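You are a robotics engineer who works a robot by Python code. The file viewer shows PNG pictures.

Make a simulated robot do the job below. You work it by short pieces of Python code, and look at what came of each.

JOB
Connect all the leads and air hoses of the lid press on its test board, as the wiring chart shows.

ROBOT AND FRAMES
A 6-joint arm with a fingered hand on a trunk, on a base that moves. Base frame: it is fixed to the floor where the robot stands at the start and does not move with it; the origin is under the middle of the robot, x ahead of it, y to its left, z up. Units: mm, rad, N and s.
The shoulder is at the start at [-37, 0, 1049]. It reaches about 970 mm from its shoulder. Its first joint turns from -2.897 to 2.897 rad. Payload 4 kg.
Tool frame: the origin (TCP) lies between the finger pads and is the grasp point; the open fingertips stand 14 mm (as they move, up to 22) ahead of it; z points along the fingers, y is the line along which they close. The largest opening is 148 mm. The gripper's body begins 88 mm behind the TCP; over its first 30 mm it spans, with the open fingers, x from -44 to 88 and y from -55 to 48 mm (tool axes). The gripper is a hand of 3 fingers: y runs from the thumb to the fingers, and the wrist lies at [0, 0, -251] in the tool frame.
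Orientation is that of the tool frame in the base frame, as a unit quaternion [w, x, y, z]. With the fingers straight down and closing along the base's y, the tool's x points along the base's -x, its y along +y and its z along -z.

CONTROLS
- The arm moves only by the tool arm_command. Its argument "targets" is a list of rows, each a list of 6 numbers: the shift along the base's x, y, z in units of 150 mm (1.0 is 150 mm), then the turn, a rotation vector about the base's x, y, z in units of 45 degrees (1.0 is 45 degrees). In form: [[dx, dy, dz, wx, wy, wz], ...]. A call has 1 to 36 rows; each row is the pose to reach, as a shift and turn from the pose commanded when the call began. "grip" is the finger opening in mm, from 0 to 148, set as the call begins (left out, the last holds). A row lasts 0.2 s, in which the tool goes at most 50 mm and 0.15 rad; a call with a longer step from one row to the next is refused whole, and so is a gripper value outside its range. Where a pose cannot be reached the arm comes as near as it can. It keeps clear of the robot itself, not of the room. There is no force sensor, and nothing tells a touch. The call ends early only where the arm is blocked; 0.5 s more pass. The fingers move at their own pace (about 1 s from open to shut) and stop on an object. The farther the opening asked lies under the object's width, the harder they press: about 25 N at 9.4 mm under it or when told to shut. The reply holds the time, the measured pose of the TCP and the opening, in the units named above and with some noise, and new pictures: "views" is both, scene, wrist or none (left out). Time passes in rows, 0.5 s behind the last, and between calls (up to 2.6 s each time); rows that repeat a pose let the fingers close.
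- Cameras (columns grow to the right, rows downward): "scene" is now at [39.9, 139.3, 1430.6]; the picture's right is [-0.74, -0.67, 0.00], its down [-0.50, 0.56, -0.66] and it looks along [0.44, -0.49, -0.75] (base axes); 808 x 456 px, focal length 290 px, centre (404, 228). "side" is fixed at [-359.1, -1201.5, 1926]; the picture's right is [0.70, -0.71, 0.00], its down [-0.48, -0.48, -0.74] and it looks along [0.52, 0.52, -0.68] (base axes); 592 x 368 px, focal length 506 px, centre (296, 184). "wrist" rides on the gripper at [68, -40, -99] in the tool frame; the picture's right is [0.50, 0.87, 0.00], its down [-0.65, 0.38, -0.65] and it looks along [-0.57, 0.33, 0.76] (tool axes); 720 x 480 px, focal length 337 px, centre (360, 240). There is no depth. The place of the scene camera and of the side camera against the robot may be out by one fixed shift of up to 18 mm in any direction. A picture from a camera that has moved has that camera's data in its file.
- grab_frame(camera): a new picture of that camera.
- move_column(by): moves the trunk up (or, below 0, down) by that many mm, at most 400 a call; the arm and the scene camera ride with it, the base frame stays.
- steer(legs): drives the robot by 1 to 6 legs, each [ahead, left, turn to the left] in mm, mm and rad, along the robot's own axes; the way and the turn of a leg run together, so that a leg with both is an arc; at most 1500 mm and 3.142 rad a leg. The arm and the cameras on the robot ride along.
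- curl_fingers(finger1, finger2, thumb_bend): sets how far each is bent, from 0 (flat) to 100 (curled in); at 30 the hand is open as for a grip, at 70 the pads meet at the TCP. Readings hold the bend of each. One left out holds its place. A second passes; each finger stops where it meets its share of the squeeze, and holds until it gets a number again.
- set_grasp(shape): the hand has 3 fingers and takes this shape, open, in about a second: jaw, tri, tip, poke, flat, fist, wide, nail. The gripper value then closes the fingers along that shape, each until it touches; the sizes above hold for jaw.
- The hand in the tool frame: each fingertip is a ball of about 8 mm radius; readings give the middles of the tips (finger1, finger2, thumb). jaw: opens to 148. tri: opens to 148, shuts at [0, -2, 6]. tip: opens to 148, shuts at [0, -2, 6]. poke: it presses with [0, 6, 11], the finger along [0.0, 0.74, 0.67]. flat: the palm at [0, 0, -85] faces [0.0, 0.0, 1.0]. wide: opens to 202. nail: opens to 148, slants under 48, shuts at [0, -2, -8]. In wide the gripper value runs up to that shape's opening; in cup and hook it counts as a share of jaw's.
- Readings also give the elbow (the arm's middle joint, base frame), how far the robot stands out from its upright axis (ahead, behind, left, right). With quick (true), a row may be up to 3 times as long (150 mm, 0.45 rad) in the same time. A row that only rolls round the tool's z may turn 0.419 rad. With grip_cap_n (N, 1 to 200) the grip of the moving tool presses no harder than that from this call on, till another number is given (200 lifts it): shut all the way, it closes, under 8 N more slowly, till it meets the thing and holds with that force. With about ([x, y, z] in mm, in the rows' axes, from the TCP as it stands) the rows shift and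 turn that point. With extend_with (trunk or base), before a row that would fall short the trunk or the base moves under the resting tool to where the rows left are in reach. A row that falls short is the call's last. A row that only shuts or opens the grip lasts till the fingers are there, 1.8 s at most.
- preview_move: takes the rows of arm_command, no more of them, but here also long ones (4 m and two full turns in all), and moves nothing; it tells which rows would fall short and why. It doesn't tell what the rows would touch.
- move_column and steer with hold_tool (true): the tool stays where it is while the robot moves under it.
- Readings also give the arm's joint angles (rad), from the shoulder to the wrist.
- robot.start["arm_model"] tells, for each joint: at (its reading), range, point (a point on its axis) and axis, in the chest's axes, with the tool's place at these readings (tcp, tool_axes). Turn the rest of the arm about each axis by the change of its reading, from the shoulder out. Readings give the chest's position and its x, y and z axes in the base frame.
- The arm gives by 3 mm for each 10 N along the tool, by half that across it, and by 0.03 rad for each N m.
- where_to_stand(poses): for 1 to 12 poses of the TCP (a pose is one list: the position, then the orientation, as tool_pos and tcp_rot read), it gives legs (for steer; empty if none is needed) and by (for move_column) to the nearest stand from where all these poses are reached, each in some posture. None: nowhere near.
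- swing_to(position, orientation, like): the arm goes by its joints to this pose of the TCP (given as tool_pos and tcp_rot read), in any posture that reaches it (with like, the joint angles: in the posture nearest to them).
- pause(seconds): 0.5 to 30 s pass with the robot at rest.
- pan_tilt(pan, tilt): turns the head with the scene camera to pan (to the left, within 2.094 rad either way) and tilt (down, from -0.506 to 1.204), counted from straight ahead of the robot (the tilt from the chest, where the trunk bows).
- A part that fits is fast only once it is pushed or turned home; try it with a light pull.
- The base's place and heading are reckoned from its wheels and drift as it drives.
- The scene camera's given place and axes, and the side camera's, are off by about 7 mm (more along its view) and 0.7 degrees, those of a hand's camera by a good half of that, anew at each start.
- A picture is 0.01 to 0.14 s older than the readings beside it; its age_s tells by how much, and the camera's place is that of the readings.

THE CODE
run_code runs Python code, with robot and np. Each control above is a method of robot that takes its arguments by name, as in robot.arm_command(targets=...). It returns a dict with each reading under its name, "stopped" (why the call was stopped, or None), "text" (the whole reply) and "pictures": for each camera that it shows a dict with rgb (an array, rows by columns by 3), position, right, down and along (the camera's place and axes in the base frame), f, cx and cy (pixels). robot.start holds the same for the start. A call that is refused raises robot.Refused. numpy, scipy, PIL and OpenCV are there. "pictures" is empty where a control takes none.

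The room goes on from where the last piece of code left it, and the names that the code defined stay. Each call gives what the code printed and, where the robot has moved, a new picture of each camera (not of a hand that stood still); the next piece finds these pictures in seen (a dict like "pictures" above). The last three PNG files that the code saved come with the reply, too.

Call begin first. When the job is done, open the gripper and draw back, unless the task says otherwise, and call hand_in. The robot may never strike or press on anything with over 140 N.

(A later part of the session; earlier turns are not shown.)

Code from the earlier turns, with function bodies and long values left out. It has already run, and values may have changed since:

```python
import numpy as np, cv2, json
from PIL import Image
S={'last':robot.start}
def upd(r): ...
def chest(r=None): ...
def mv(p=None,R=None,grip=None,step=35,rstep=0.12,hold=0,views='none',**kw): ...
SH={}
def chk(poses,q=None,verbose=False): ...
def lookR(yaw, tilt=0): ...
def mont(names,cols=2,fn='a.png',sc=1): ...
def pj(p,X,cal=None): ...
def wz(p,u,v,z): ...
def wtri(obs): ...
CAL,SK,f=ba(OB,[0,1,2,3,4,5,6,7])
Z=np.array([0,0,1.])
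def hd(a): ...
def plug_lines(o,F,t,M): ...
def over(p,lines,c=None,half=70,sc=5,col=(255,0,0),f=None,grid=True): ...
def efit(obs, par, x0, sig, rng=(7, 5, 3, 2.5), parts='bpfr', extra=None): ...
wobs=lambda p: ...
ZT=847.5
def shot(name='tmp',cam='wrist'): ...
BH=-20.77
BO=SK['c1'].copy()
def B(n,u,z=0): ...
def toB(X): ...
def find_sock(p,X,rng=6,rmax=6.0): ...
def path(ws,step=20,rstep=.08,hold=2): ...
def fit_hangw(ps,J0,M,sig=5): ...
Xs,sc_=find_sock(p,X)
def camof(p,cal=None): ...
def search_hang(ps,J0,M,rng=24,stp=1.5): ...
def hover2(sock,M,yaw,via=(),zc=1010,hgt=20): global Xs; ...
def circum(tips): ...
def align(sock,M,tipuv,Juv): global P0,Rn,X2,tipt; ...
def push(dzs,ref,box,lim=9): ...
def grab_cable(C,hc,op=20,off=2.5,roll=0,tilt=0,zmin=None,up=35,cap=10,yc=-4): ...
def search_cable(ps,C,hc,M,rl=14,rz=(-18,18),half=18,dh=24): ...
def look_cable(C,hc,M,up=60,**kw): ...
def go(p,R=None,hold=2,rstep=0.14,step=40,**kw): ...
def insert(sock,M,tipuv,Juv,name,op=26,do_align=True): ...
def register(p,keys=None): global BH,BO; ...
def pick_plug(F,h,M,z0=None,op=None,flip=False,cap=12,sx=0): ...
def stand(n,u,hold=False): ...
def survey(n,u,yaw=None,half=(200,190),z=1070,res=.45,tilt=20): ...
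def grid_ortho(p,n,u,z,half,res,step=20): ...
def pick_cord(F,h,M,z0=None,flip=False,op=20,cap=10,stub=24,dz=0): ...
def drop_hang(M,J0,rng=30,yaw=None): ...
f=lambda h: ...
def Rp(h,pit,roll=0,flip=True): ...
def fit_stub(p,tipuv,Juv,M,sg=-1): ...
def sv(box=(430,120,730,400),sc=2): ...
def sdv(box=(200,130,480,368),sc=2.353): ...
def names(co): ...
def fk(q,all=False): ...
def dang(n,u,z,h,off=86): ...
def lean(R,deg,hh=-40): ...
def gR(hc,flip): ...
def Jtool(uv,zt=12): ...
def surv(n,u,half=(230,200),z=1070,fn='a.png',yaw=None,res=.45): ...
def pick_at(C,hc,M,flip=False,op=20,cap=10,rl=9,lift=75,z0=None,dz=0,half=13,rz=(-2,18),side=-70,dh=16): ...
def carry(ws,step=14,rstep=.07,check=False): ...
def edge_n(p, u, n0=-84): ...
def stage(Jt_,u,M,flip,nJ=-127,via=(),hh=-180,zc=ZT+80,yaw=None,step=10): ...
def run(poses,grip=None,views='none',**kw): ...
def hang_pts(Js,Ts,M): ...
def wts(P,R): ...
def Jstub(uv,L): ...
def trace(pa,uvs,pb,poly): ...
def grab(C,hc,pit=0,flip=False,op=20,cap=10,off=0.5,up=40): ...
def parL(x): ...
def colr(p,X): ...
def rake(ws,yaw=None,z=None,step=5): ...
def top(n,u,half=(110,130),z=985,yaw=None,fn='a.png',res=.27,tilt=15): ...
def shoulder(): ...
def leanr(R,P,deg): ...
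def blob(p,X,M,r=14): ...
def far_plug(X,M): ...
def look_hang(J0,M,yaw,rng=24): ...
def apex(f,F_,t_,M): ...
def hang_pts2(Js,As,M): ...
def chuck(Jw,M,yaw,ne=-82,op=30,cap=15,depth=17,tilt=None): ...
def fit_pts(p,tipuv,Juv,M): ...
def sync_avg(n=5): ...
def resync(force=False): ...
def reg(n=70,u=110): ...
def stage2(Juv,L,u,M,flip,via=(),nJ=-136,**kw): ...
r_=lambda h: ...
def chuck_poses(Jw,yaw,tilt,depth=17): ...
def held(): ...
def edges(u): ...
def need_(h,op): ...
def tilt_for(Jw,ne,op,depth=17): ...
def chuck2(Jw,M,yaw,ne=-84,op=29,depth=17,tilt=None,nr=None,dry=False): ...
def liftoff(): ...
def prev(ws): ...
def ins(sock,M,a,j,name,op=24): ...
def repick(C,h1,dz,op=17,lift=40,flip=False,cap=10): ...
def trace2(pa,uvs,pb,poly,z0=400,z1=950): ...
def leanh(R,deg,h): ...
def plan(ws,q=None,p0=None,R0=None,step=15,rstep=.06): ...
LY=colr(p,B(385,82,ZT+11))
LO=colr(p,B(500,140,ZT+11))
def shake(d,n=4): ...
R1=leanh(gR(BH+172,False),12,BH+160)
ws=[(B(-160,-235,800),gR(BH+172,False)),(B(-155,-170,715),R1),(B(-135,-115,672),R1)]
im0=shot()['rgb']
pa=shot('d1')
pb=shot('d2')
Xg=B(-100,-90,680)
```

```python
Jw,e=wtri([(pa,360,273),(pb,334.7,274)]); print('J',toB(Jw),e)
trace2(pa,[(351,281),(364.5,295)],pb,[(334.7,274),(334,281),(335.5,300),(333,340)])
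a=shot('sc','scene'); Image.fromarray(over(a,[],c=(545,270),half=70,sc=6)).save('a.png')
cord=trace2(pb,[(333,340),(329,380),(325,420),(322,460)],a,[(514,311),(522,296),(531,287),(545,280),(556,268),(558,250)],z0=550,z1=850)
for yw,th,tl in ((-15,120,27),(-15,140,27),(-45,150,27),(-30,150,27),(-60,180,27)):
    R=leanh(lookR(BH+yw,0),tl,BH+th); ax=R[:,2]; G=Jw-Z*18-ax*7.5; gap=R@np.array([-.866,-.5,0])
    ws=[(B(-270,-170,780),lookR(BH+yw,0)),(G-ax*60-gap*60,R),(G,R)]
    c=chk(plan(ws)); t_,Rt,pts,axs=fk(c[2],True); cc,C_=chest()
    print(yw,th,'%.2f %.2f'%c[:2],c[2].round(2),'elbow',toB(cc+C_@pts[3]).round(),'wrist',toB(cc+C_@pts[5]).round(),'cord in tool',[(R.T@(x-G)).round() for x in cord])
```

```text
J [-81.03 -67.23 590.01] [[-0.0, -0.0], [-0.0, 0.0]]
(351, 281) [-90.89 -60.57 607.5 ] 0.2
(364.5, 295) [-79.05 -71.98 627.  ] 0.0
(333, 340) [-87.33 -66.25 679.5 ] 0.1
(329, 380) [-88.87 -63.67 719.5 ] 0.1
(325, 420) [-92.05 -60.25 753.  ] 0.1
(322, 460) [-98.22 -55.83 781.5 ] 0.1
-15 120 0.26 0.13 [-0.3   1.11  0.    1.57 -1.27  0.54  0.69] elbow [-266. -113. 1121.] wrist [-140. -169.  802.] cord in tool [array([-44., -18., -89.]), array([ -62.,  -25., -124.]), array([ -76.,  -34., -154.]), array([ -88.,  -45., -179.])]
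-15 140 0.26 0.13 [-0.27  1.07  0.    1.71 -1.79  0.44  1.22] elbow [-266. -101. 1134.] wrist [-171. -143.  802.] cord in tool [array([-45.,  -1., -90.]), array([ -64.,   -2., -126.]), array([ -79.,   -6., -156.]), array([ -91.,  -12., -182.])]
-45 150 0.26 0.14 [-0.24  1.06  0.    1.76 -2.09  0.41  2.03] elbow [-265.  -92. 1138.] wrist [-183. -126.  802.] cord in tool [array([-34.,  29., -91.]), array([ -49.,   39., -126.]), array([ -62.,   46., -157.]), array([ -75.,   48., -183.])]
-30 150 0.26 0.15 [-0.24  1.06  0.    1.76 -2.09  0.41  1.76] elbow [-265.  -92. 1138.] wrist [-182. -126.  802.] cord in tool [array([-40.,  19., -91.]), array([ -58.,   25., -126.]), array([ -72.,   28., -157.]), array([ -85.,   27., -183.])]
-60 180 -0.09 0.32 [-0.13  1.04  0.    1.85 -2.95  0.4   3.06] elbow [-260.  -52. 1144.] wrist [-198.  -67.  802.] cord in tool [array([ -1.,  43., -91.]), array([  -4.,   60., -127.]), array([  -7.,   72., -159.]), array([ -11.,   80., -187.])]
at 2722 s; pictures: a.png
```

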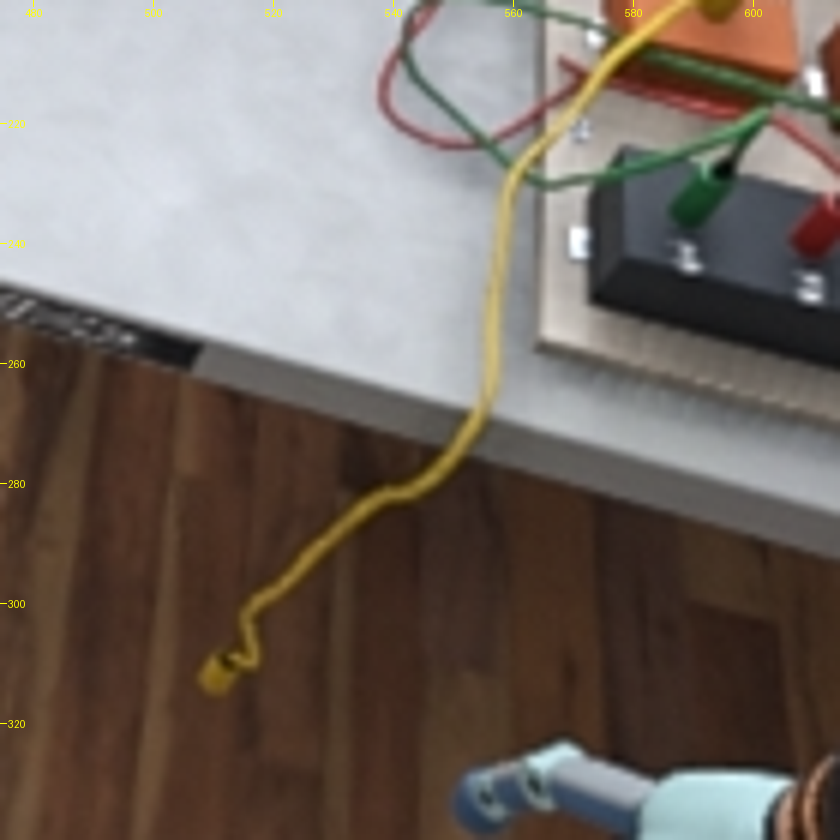

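```python
def dang_look(Jw,M,yaw,th,tl=28,pre=None,sgn=1):
    global R,ax,gap
    R=leanh(lookR(yaw,0),tl,th); ax=R[:,2]; G=Jw-Z*18-ax*7.5; gap=R@np.array([-.866,-.5,0] if sgn>0 else [0,1,0])
    ws=(pre or [])+[(G-ax*70-gap*45-hd(BH)*15,R)]; t=prev(ws+[(G,R)])
    run(path(ws,step=20,rstep=.07,hold=5),grip=50); sync_avg(3); a=shot('oh1')
    mv(G-ax*5-gap*60-hd(BH)*5,step=12,hold=5); resync(); b=shot('oh2')
    J1=search_hang([a,b],Jw,M,10); J2,ims=fit_hangw([a,b],J1,M); mont(ims); return J2
Jw=dang_look(Jw,LY,BH+15,BH+140,pre=[(B(-280,-120,780),lookR(BH+15,0))])
```

```text
every row is in reach
fingertips at the last pose, as now bent (base frame): [[299.0, 26.0, 539.0], [393.0, -37.0, 593.0], [279.0, -88.0, 588.0]]
sync [0.82 0.03 0.01] [-0.02 -0.33 -0.15]
J [324.41 -34.85 592.88] B [-79.15 -66.63 592.88] lean [-0.36  0.44] score [np.float32(17.1), np.float32(17.2)]
at 2731 s; pictures: scene, wrist, side, a.png
```

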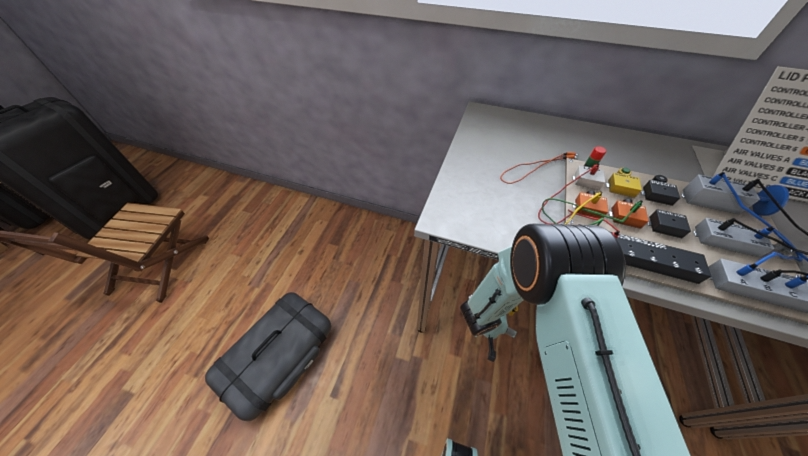

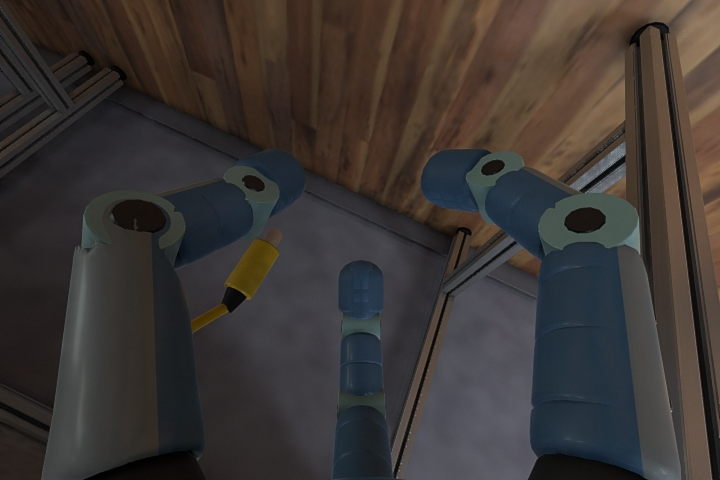

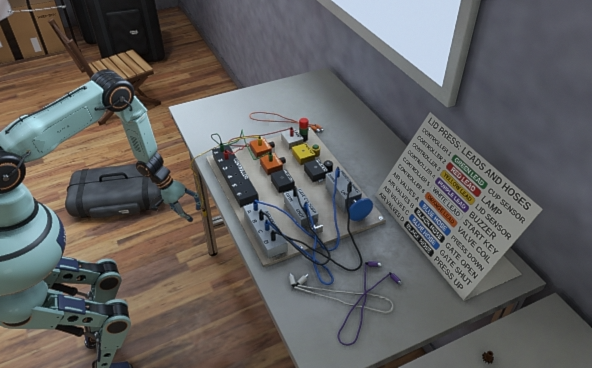

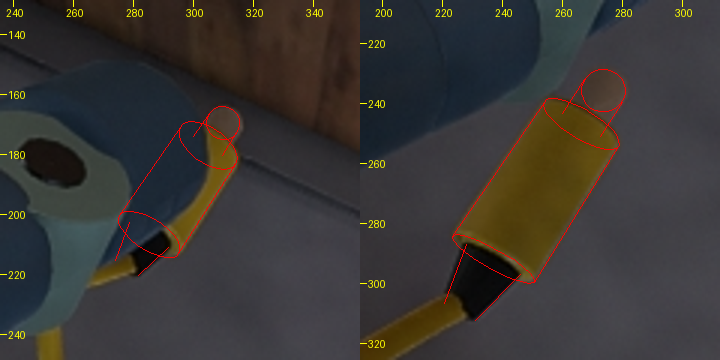

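```python
def dang_grip(Jw,M,nr=4):
    G=Jw-Z*18-ax*7.5
    mv(G-gap*50,step=10,hold=1); mv(G-gap*15,step=5); mv(G,step=4,hold=5); p=shot('d5')
    x,e_=efit([wobs(p)],lambda x:(np.array(x),-Z,M),Jw-Z*35,[3,3,3],parts='bfr'); c=S['R'].T@(x+Z*17-S['p']); print('barrel centre in tool',c)
    ims=[over(p,plug_lines(camof(p)[0],x,-Z,M),c=(362,215),half=60,sc=4)]
    if np.linalg.norm(c-[0,0,7.5])>6: mont(ims,1); raise Exception('off')
    mv(S['p']+S['R']@((c-[0,0,7.5])*.7),hold=2)
    for g in (26,20,16,0): mv(grip=g,hold=4,grip_cap_n=15)
    c=circum(S['last']['fingertips']); print(S['last']['fingertips'],c); ims.append(over(shot('ch0'),[],c=(362,215),half=60,sc=4))
    if np.linalg.norm(c)>3: mont(ims); raise Exception('poor grip')
    for k in range(nr): mv(grip=14,hold=2); mv(grip=0,hold=4,grip_cap_n=22)
    ims.append(over(shot('ch0'),[],c=(362,215),half=60,sc=4)); print(S['last']['fingertips']); mont(ims,3)
dang_grip(Jw,LY,5)
```

```text
barrel centre in tool [-0.11  0.28  7.76]
[[10.5, 6.4, 5.4], [-10.7, 6.3, 6.3], [0.0, -11.6, 6.6]] [-0.07  0.5 ]
[[10.1, 4.3, 3.3], [-12.0, 5.8, 3.7], [0.2, -12.0, 4.2]]
at 2756 s; pictures: scene, wrist, side, a.png
```

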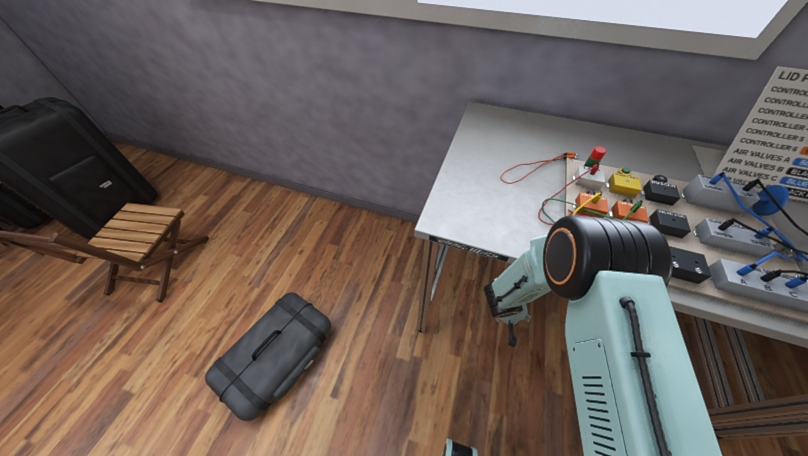

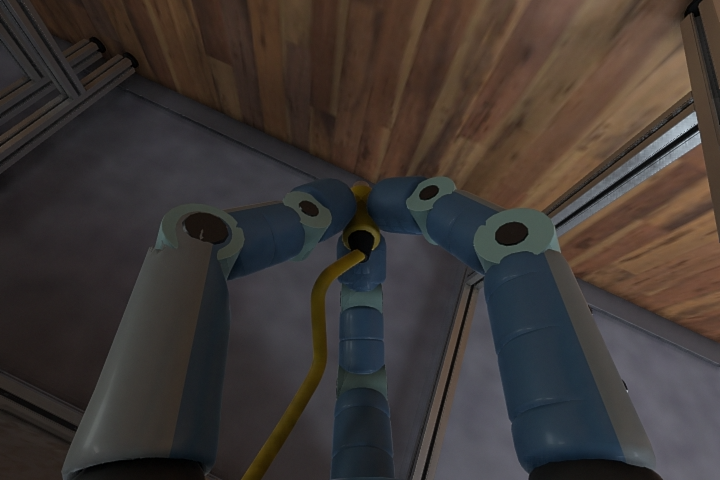

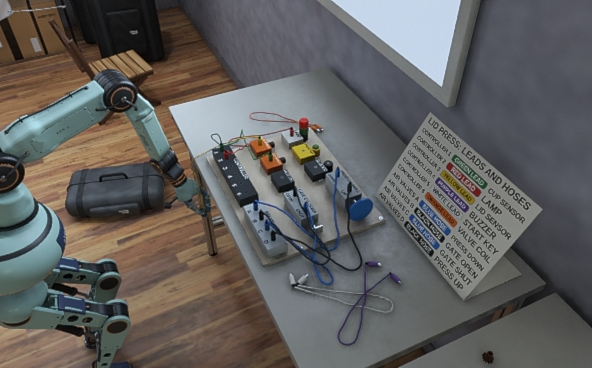

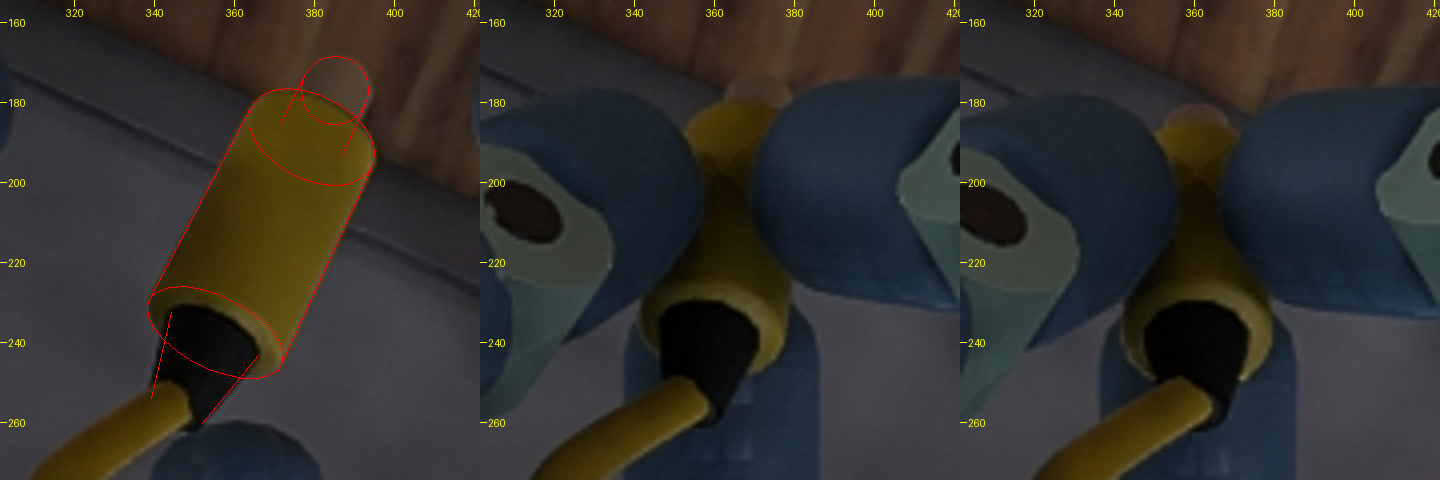

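```python
ws=[(B(-150,-115,645),R),(B(-185,-185,750),leanh(lookR(BH+10,0),20,BH+125)),(B(-175,-225,890),leanh(lookR(BH+5,0),6,BH+100)),(B(-130,-240,1020),lookR(BH,0))]
prev(ws); run(path(ws,step=12,rstep=.05,hold=3)); print(S['last']['fingertips'])
stand(-400,-10,hold=True); sync_avg(3)
run(path([(B(40,-290,1030),lookR(BH-10,0)),(B(90,-150,1080),lookR(BH+20,0))],step=14,hold=3)); Image.fromarray(sdv((170,60,340,200),5)).save('b.png')
im=hover2('c3',LY,BH+60,via=[(B(60,20,1080),BH+50)],zc=1060); Image.fromarray(im).save('a.png')
```

```text
every row is in reach
fingertips at the last pose, as now bent (base frame): [[338.0, 156.0, 1016.0], [352.0, 140.0, 1016.0], [331.0, 138.0, 1016.0]]
[[9.3, 5.6, 4.7], [-12.0, 5.8, 3.7], [0.2, -12.0, 4.2]]
stand [-402.     -7.92    0.  ] -0.38
sync [-2.4  0.5 -1. ] [0. 0. 0.]
t 2782.5 pos [ 344.6 -205.3  950.8] err [ 1.99  0.57 -0.3 ] rerr [-0.12  0.11 -0.31] g 14.7 q [0.218, 0.157, 0.0, 1.92, 0.045, 0.892, -2.346]
[[9.3, 5.6, 4.7], [-12.0, 5.8, 3.7], [0.2, -12.0, 4.2]]
socket vs map [-2.5 -6.1  0. ] 32
at 2783 s; pictures: scene, wrist, side, b.png, a.png
```

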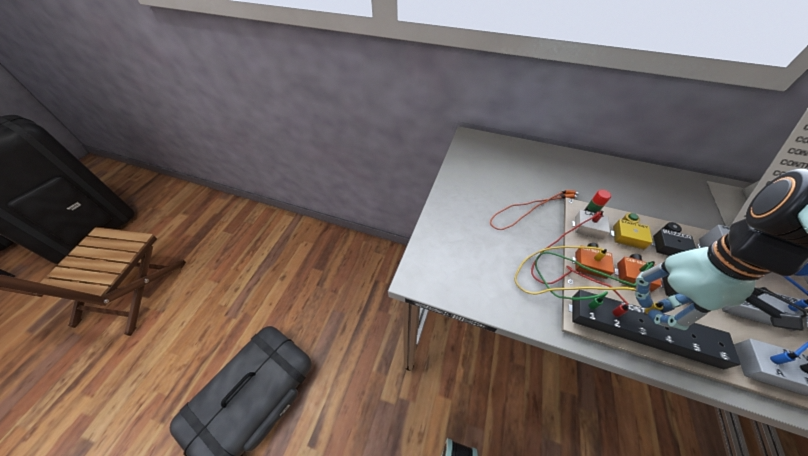

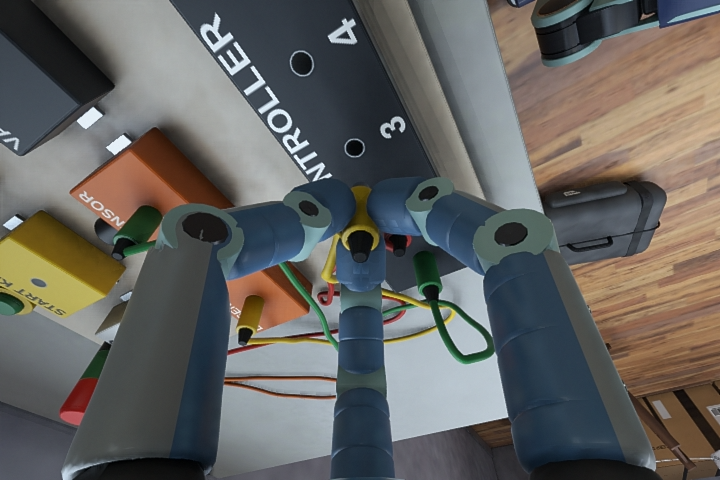

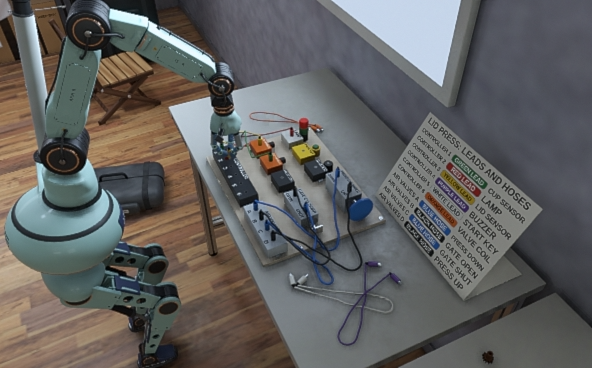

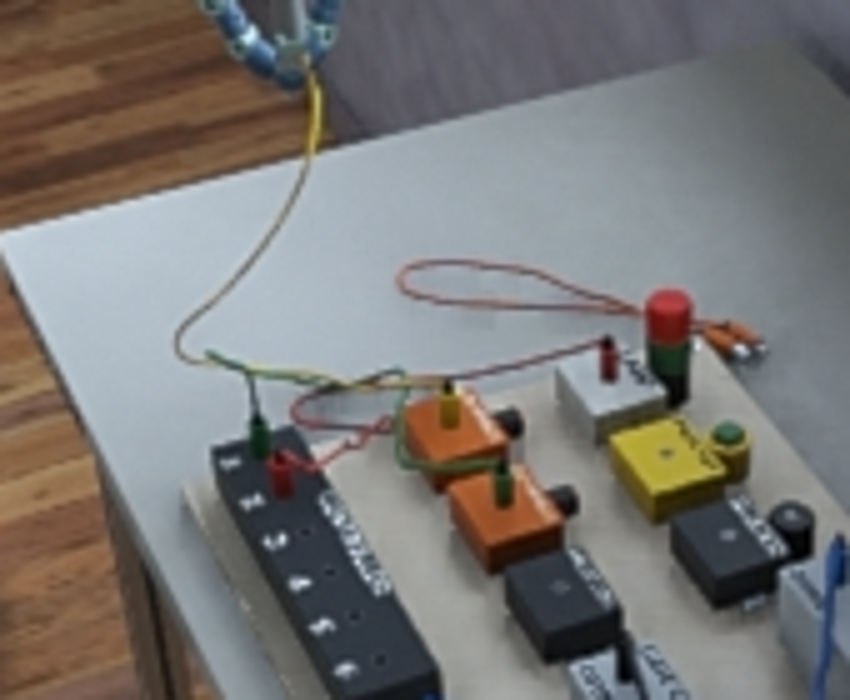

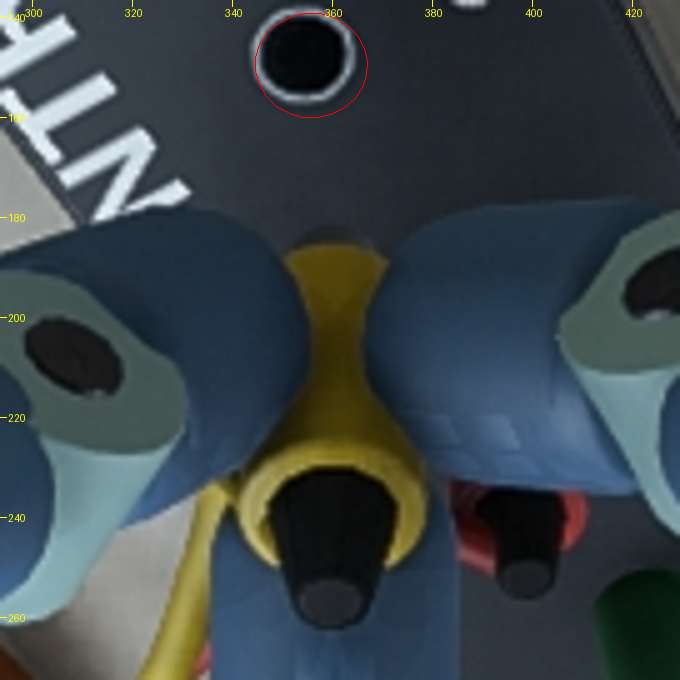

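```python
def remap(sock):
    global Xs,BO
    Xs,sc_=find_sock(SH['ch1'],Xs,rng=4); d=Xs-SK[sock]; print('shift',d,sc_)
    for k in SK: SK[k]=SK[k]+d
    BO=BO+d
remap('c3')
ins('c3',LY,(360.7,185.3),(359.5,257),'yellow',op=22)
```

```text
shift [-2.8 -7.4  0. ] 95.73126983642578
chuck [-1.68 -0.52 15.74 -0.34  1.53] c0 [-1.4 -0. ] tip [-0.97 -0.37 34.03] cost 0.2
again [-1.1 -0.7  0. ] 81
-1:-0.6/0.4 -4:-3.6/0.4 -7:-4.9/2.1 -10:-6.1/3.9 -13:-7.9/5.1 -16:-12.8/3.2 -18.5:-13.9/4.6 -21:-13.8/7.2 cone [-0.6  2.3] centre [-1.4 -0. ]
pull: give -1.0 cone [-0.3 -0.2]
seated face vs socket [ 0.92  0.07 -1.12]
{'A': 'blue1', 'down': 'blue1', 'C': 'blue2', 'shut': 'blue2', 'up': 'black1', 'D': 'black1', 'open': 'black2', 'B': 'black2', 'lamp': 'red', 'c2': 'red', 'c1': 'green', 'cup': 'green', 'lid': 'yellow', 'c3': 'yellow'}
at 2801 s; pictures: scene, wrist, side, b.png, a.png
```

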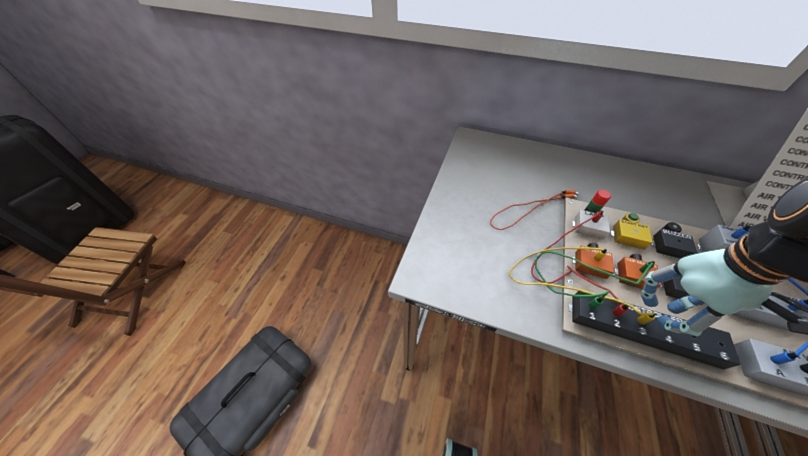

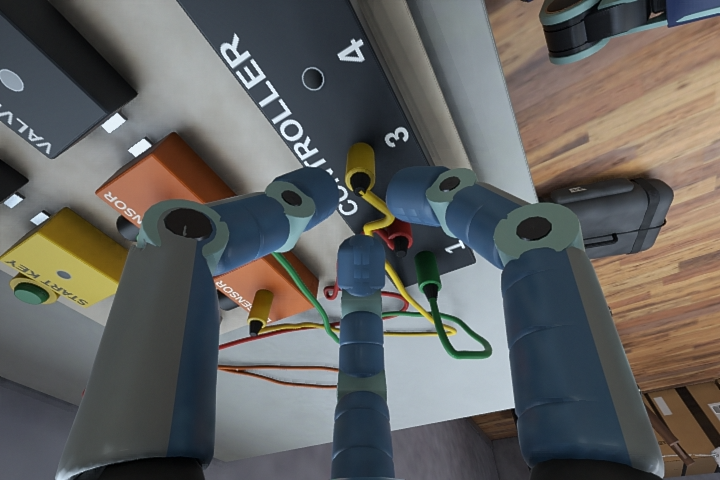

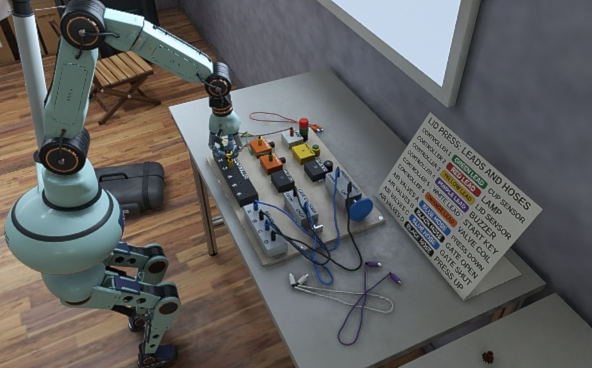

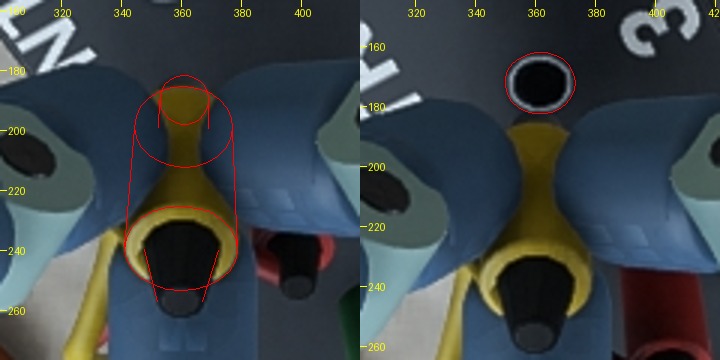

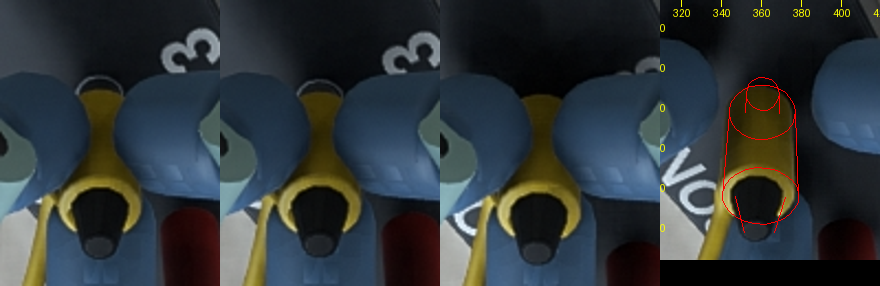

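```python
mv(np.r_[S['p'][:2],1080],step=12); go(B(60,0,1090),lookR(BH,0)); stand(-235,-70); sync_avg(3); reg(n=120,u=170)
go(B(230,-90,1060),lookR(BH,10)); p=top(290,-115,half=(130,140),res=.28,z=1000,tilt=12)
```

```text
stand [-233.57  -75.02    0.  ] -0.382
sync [0.  0.1 0.2] [ 0. -0. -0.]
sync [-0.73  0.28  1.6 ] [ 0.17 -0.07  0.02]
register 2 shift [-1.9  0.2] turn -0.15
at 2819 s; pictures: scene, wrist, side, a.png
```

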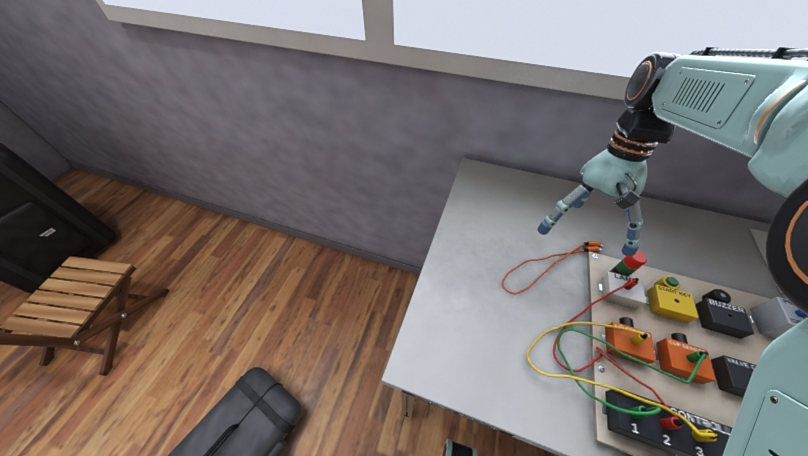

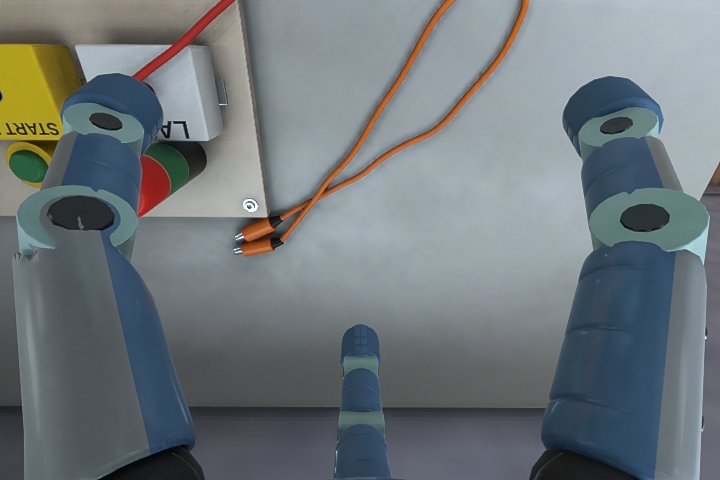

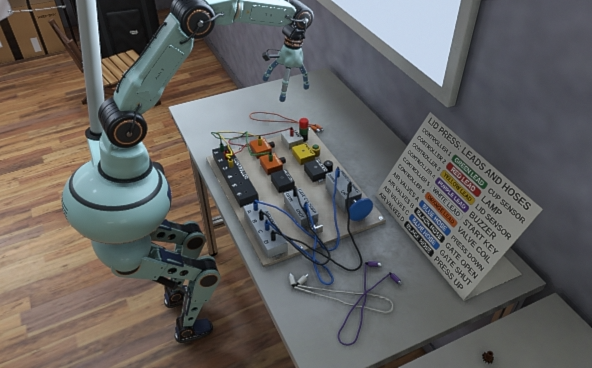

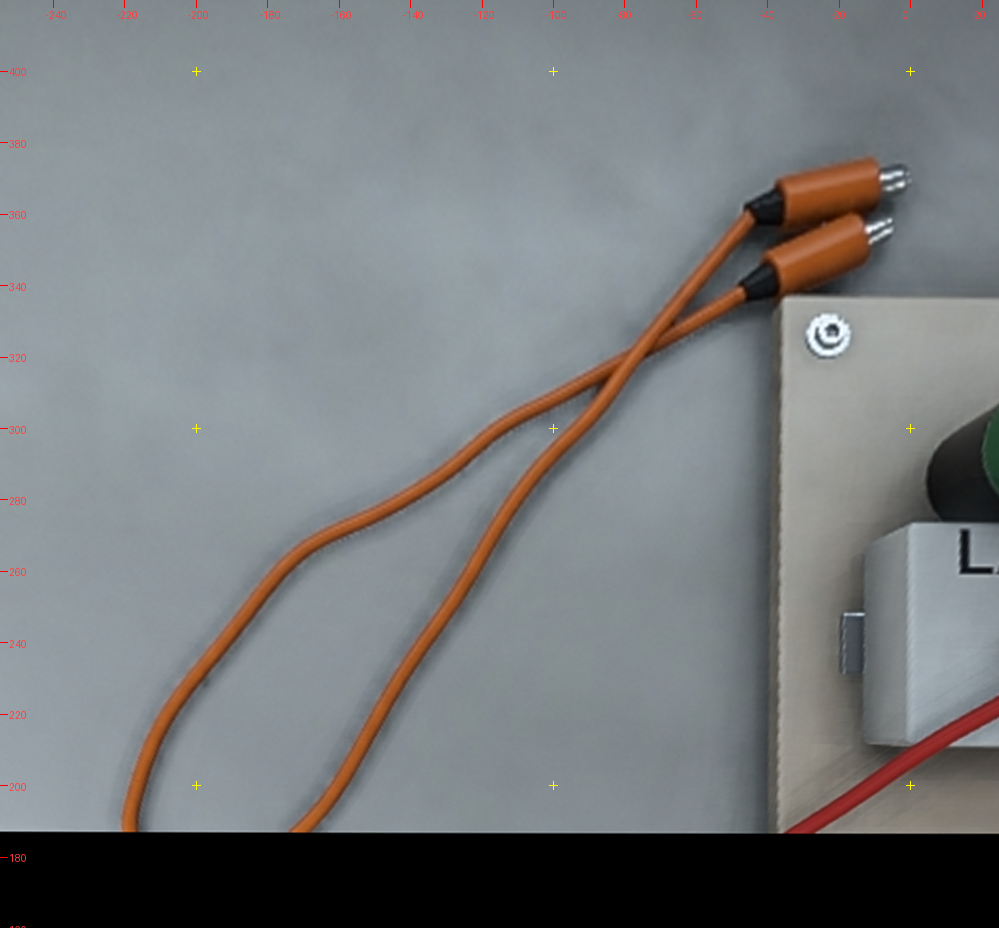

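```python
C=wz(p,*pj(p,B(266,-119.5,ZT+5)),ZT+2.3); print(toB(C))
h1=pick_at(C,BH-28,LO,flip=False,op=17,dz=-1.8,rz=(-1,3),rl=5,lift=60,half=10,dh=8,side=60)
```

```text
[ 266.52 -119.57  849.8 ]
cable [ 266.52 -119.57  850.8 ] head-BH -28 slope -10 score 56
[[4.9, 3.4, 7.0], [-4.6, 3.5, 6.4], [0.8, -6.5, 7.7]]
tip radii [5.96 5.78 5.2 ]
at 2833 s; pictures: scene, wrist, side, b.png
```

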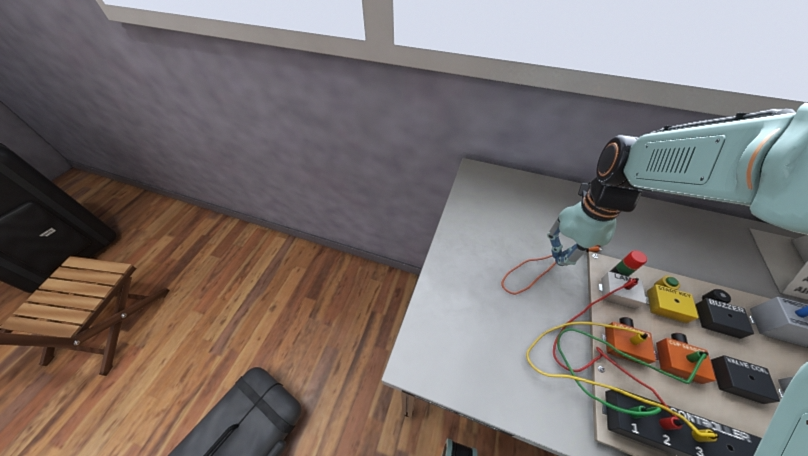

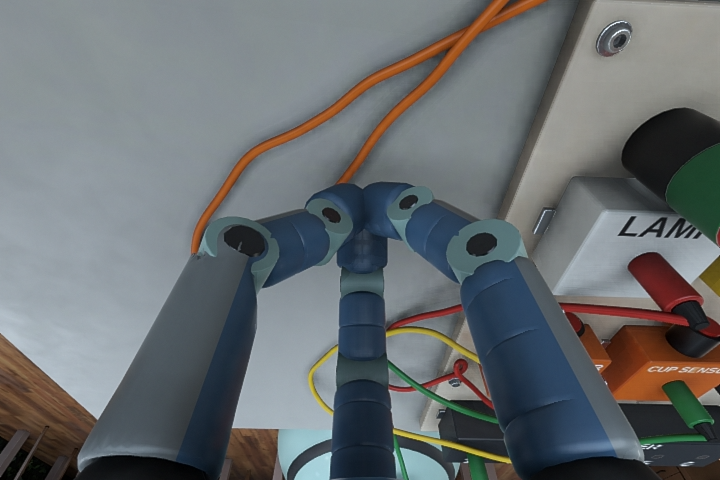

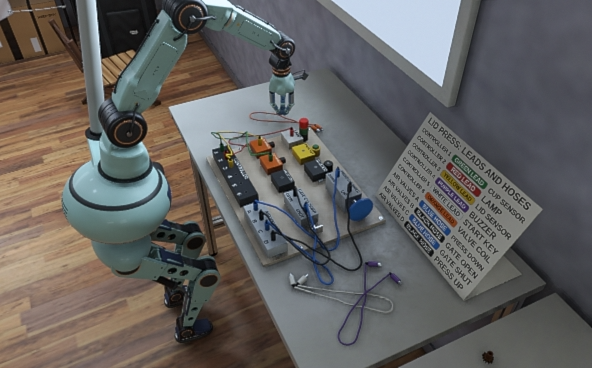

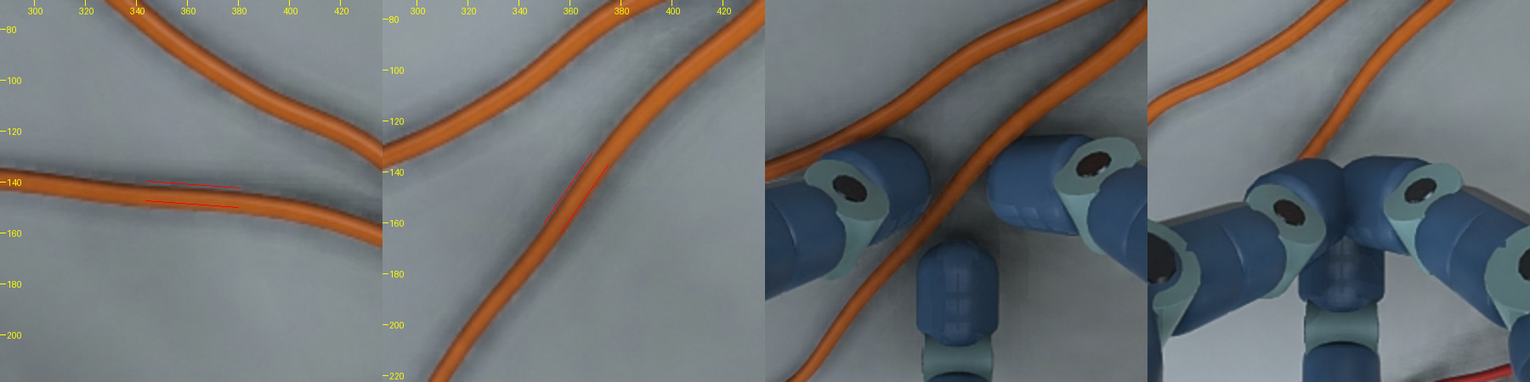

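```python
p=SH['k1']; C=wz(p,361,160,ZT+2.2); print(toB(C),toB(wz(p,345,180,ZT+2.2)),toB(wz(p,380,131,ZT+2.2))); repick(C,BH-28,-2.3,cap=20,lift=45)
```

```text
[ 264.89 -116.7   849.7 ] [ 253.18 -124.63  849.7 ] [ 280.16 -108.3   849.7 ]
give [ 0.6  -0.6   1.54] [[14.0, 8.4, 5.5], [-13.7, 7.7, 6.2], [-0.4, -16.5, 5.3]]
give [ 0.8  -1.79  3.25] [[4.5, 3.8, 7.7], [-5.7, 2.3, 8.0], [0.3, -7.8, 8.6]]
tip radii [5.23 4.24 2.62]
at 2843 s; pictures: scene, wrist, side, b.png
```

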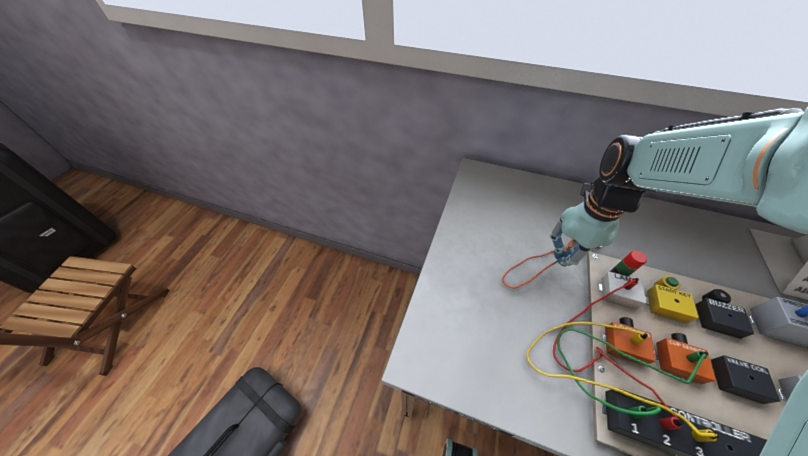

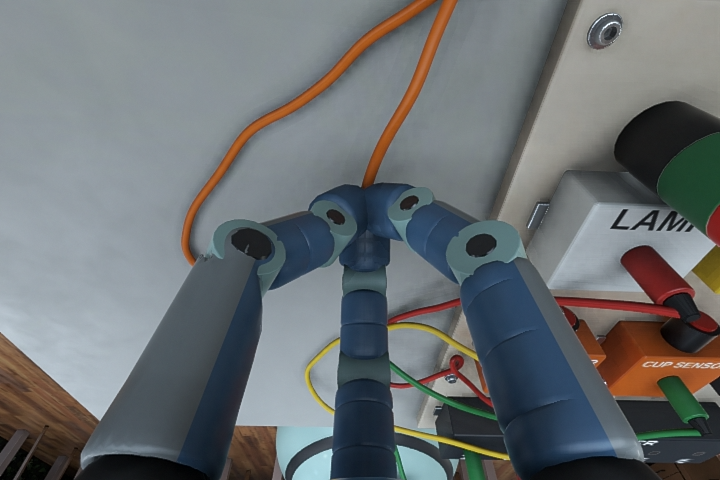

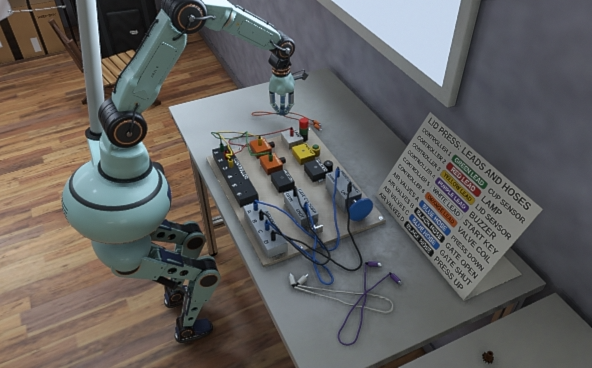

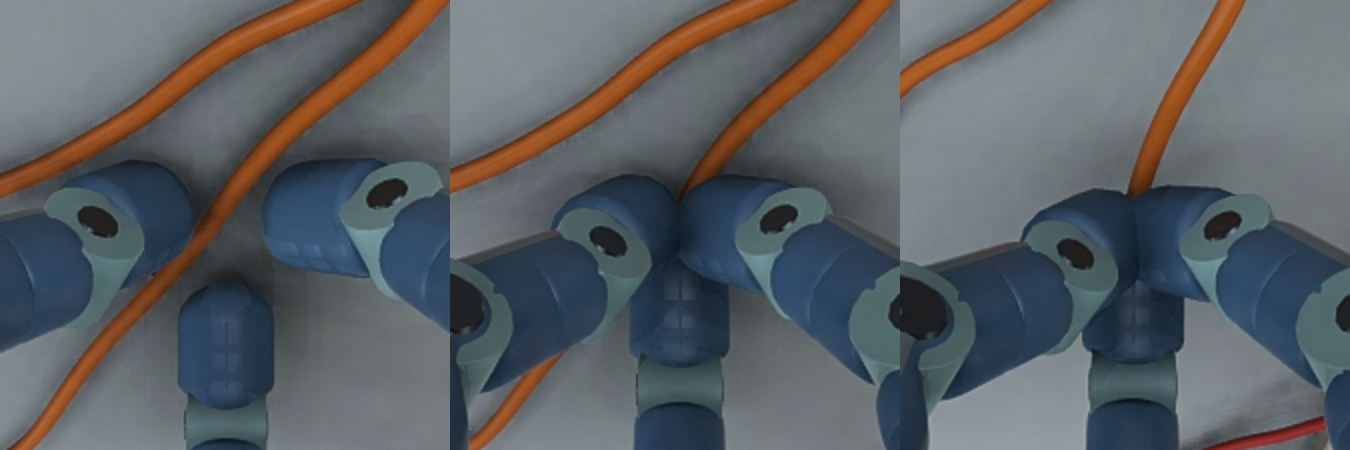

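```python
R=S['R']; carry([(B(285,-165,ZT+70),R),(B(300,-215,ZT+70),gR(BH-35,False)),(B(290,-235,ZT+22),gR(BH-40,False))],step=7); im0=shot()['rgb']
mv(grip=20,hold=4); mv(grip=34,hold=3); mv(S['p']+Z*60,step=10); p=top(310,-160,half=(130,150),res=.3,z=995,tilt=12); Image.fromarray(im0).save('b.png')
```

```text
tip radii [5.23 4.24 3.21]
at 2859 s; pictures: scene, wrist, side, a.png, b.png
```

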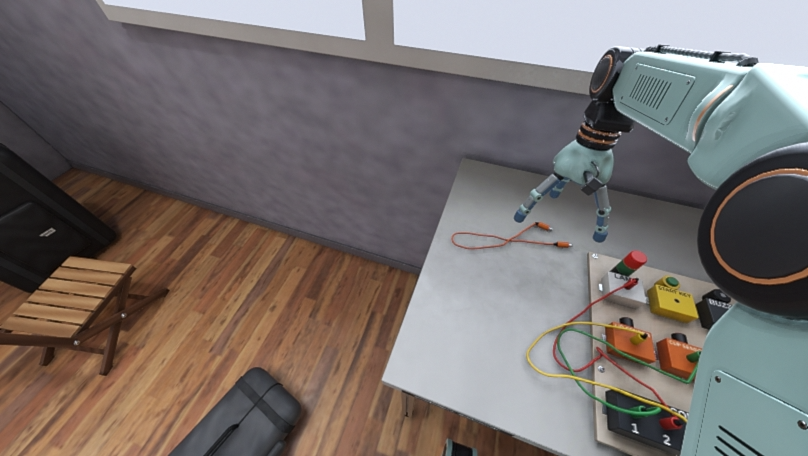

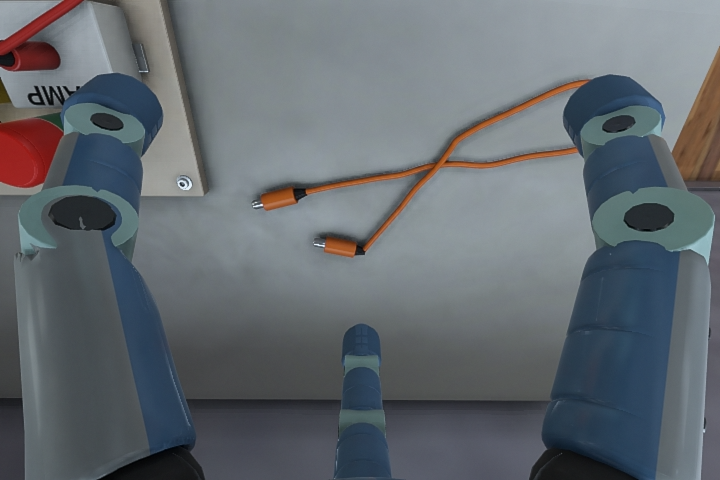

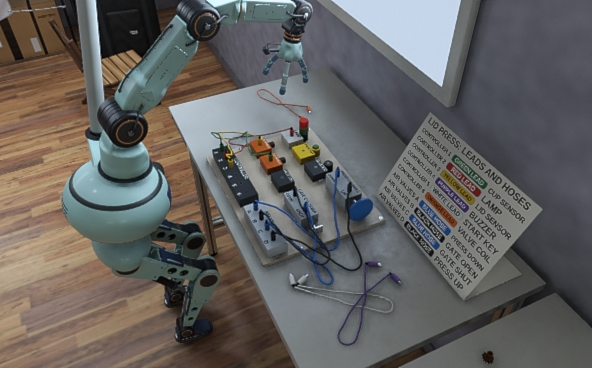

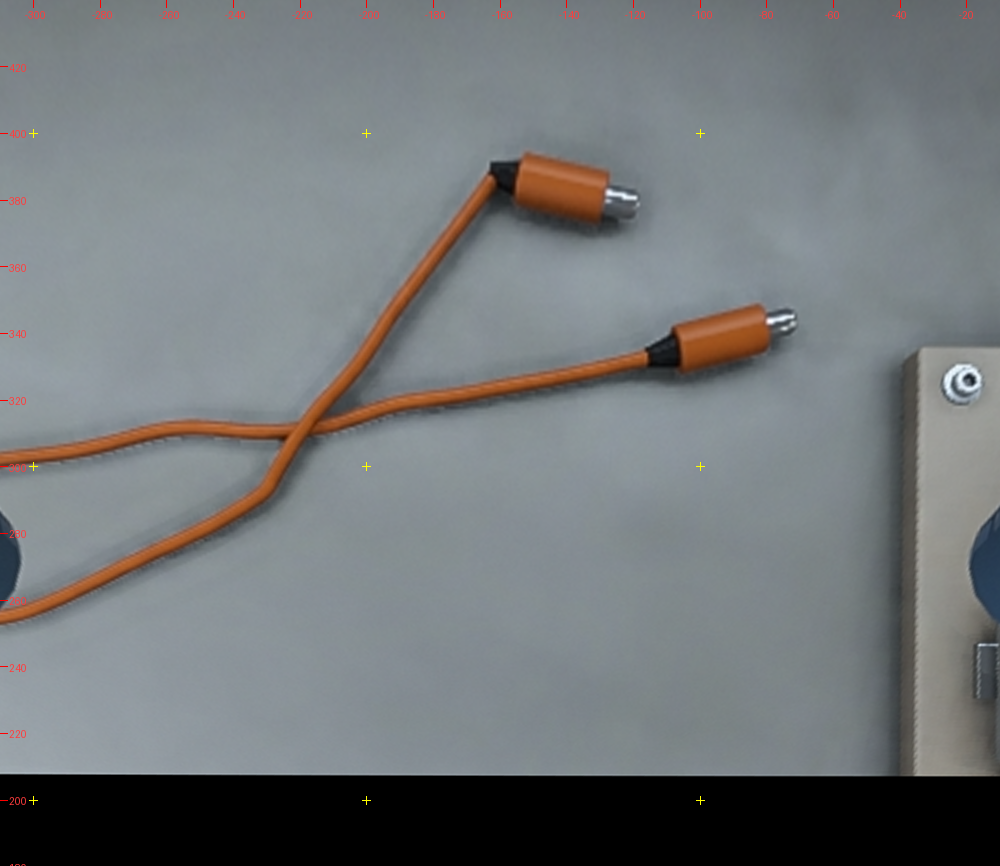

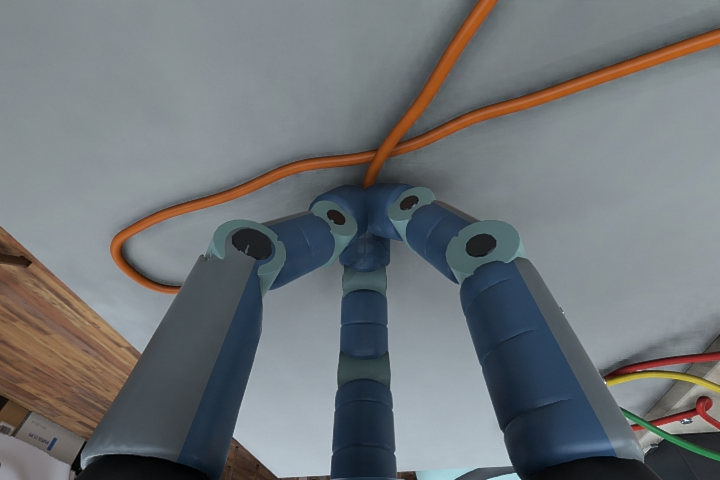

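```python
C=wz(p,*pj(p,B(357,-185,ZT+5)),ZT+6); print(toB(C))
h1=pick_at(C,BH-37,LO,flip=False,op=17,dz=-1.3,rz=(-4,6),rl=5,lift=85,half=10,dh=8,side=60,cap=12)
Image.fromarray(over(SH['k1'],[],c=(360,170),half=110,sc=3)).save('c.png')
```

```text
[ 356.53 -184.89  853.5 ]
cable [ 357.13 -185.69  859.5 ] head-BH -37 slope 10 score 57
[[4.9, 4.7, 6.1], [-4.6, 5.4, 5.6], [0.5, -4.5, 6.5]]
tip radii [6.79 7.09 4.53]
at 2875 s; pictures: scene, wrist, side, b.png, c.png
```

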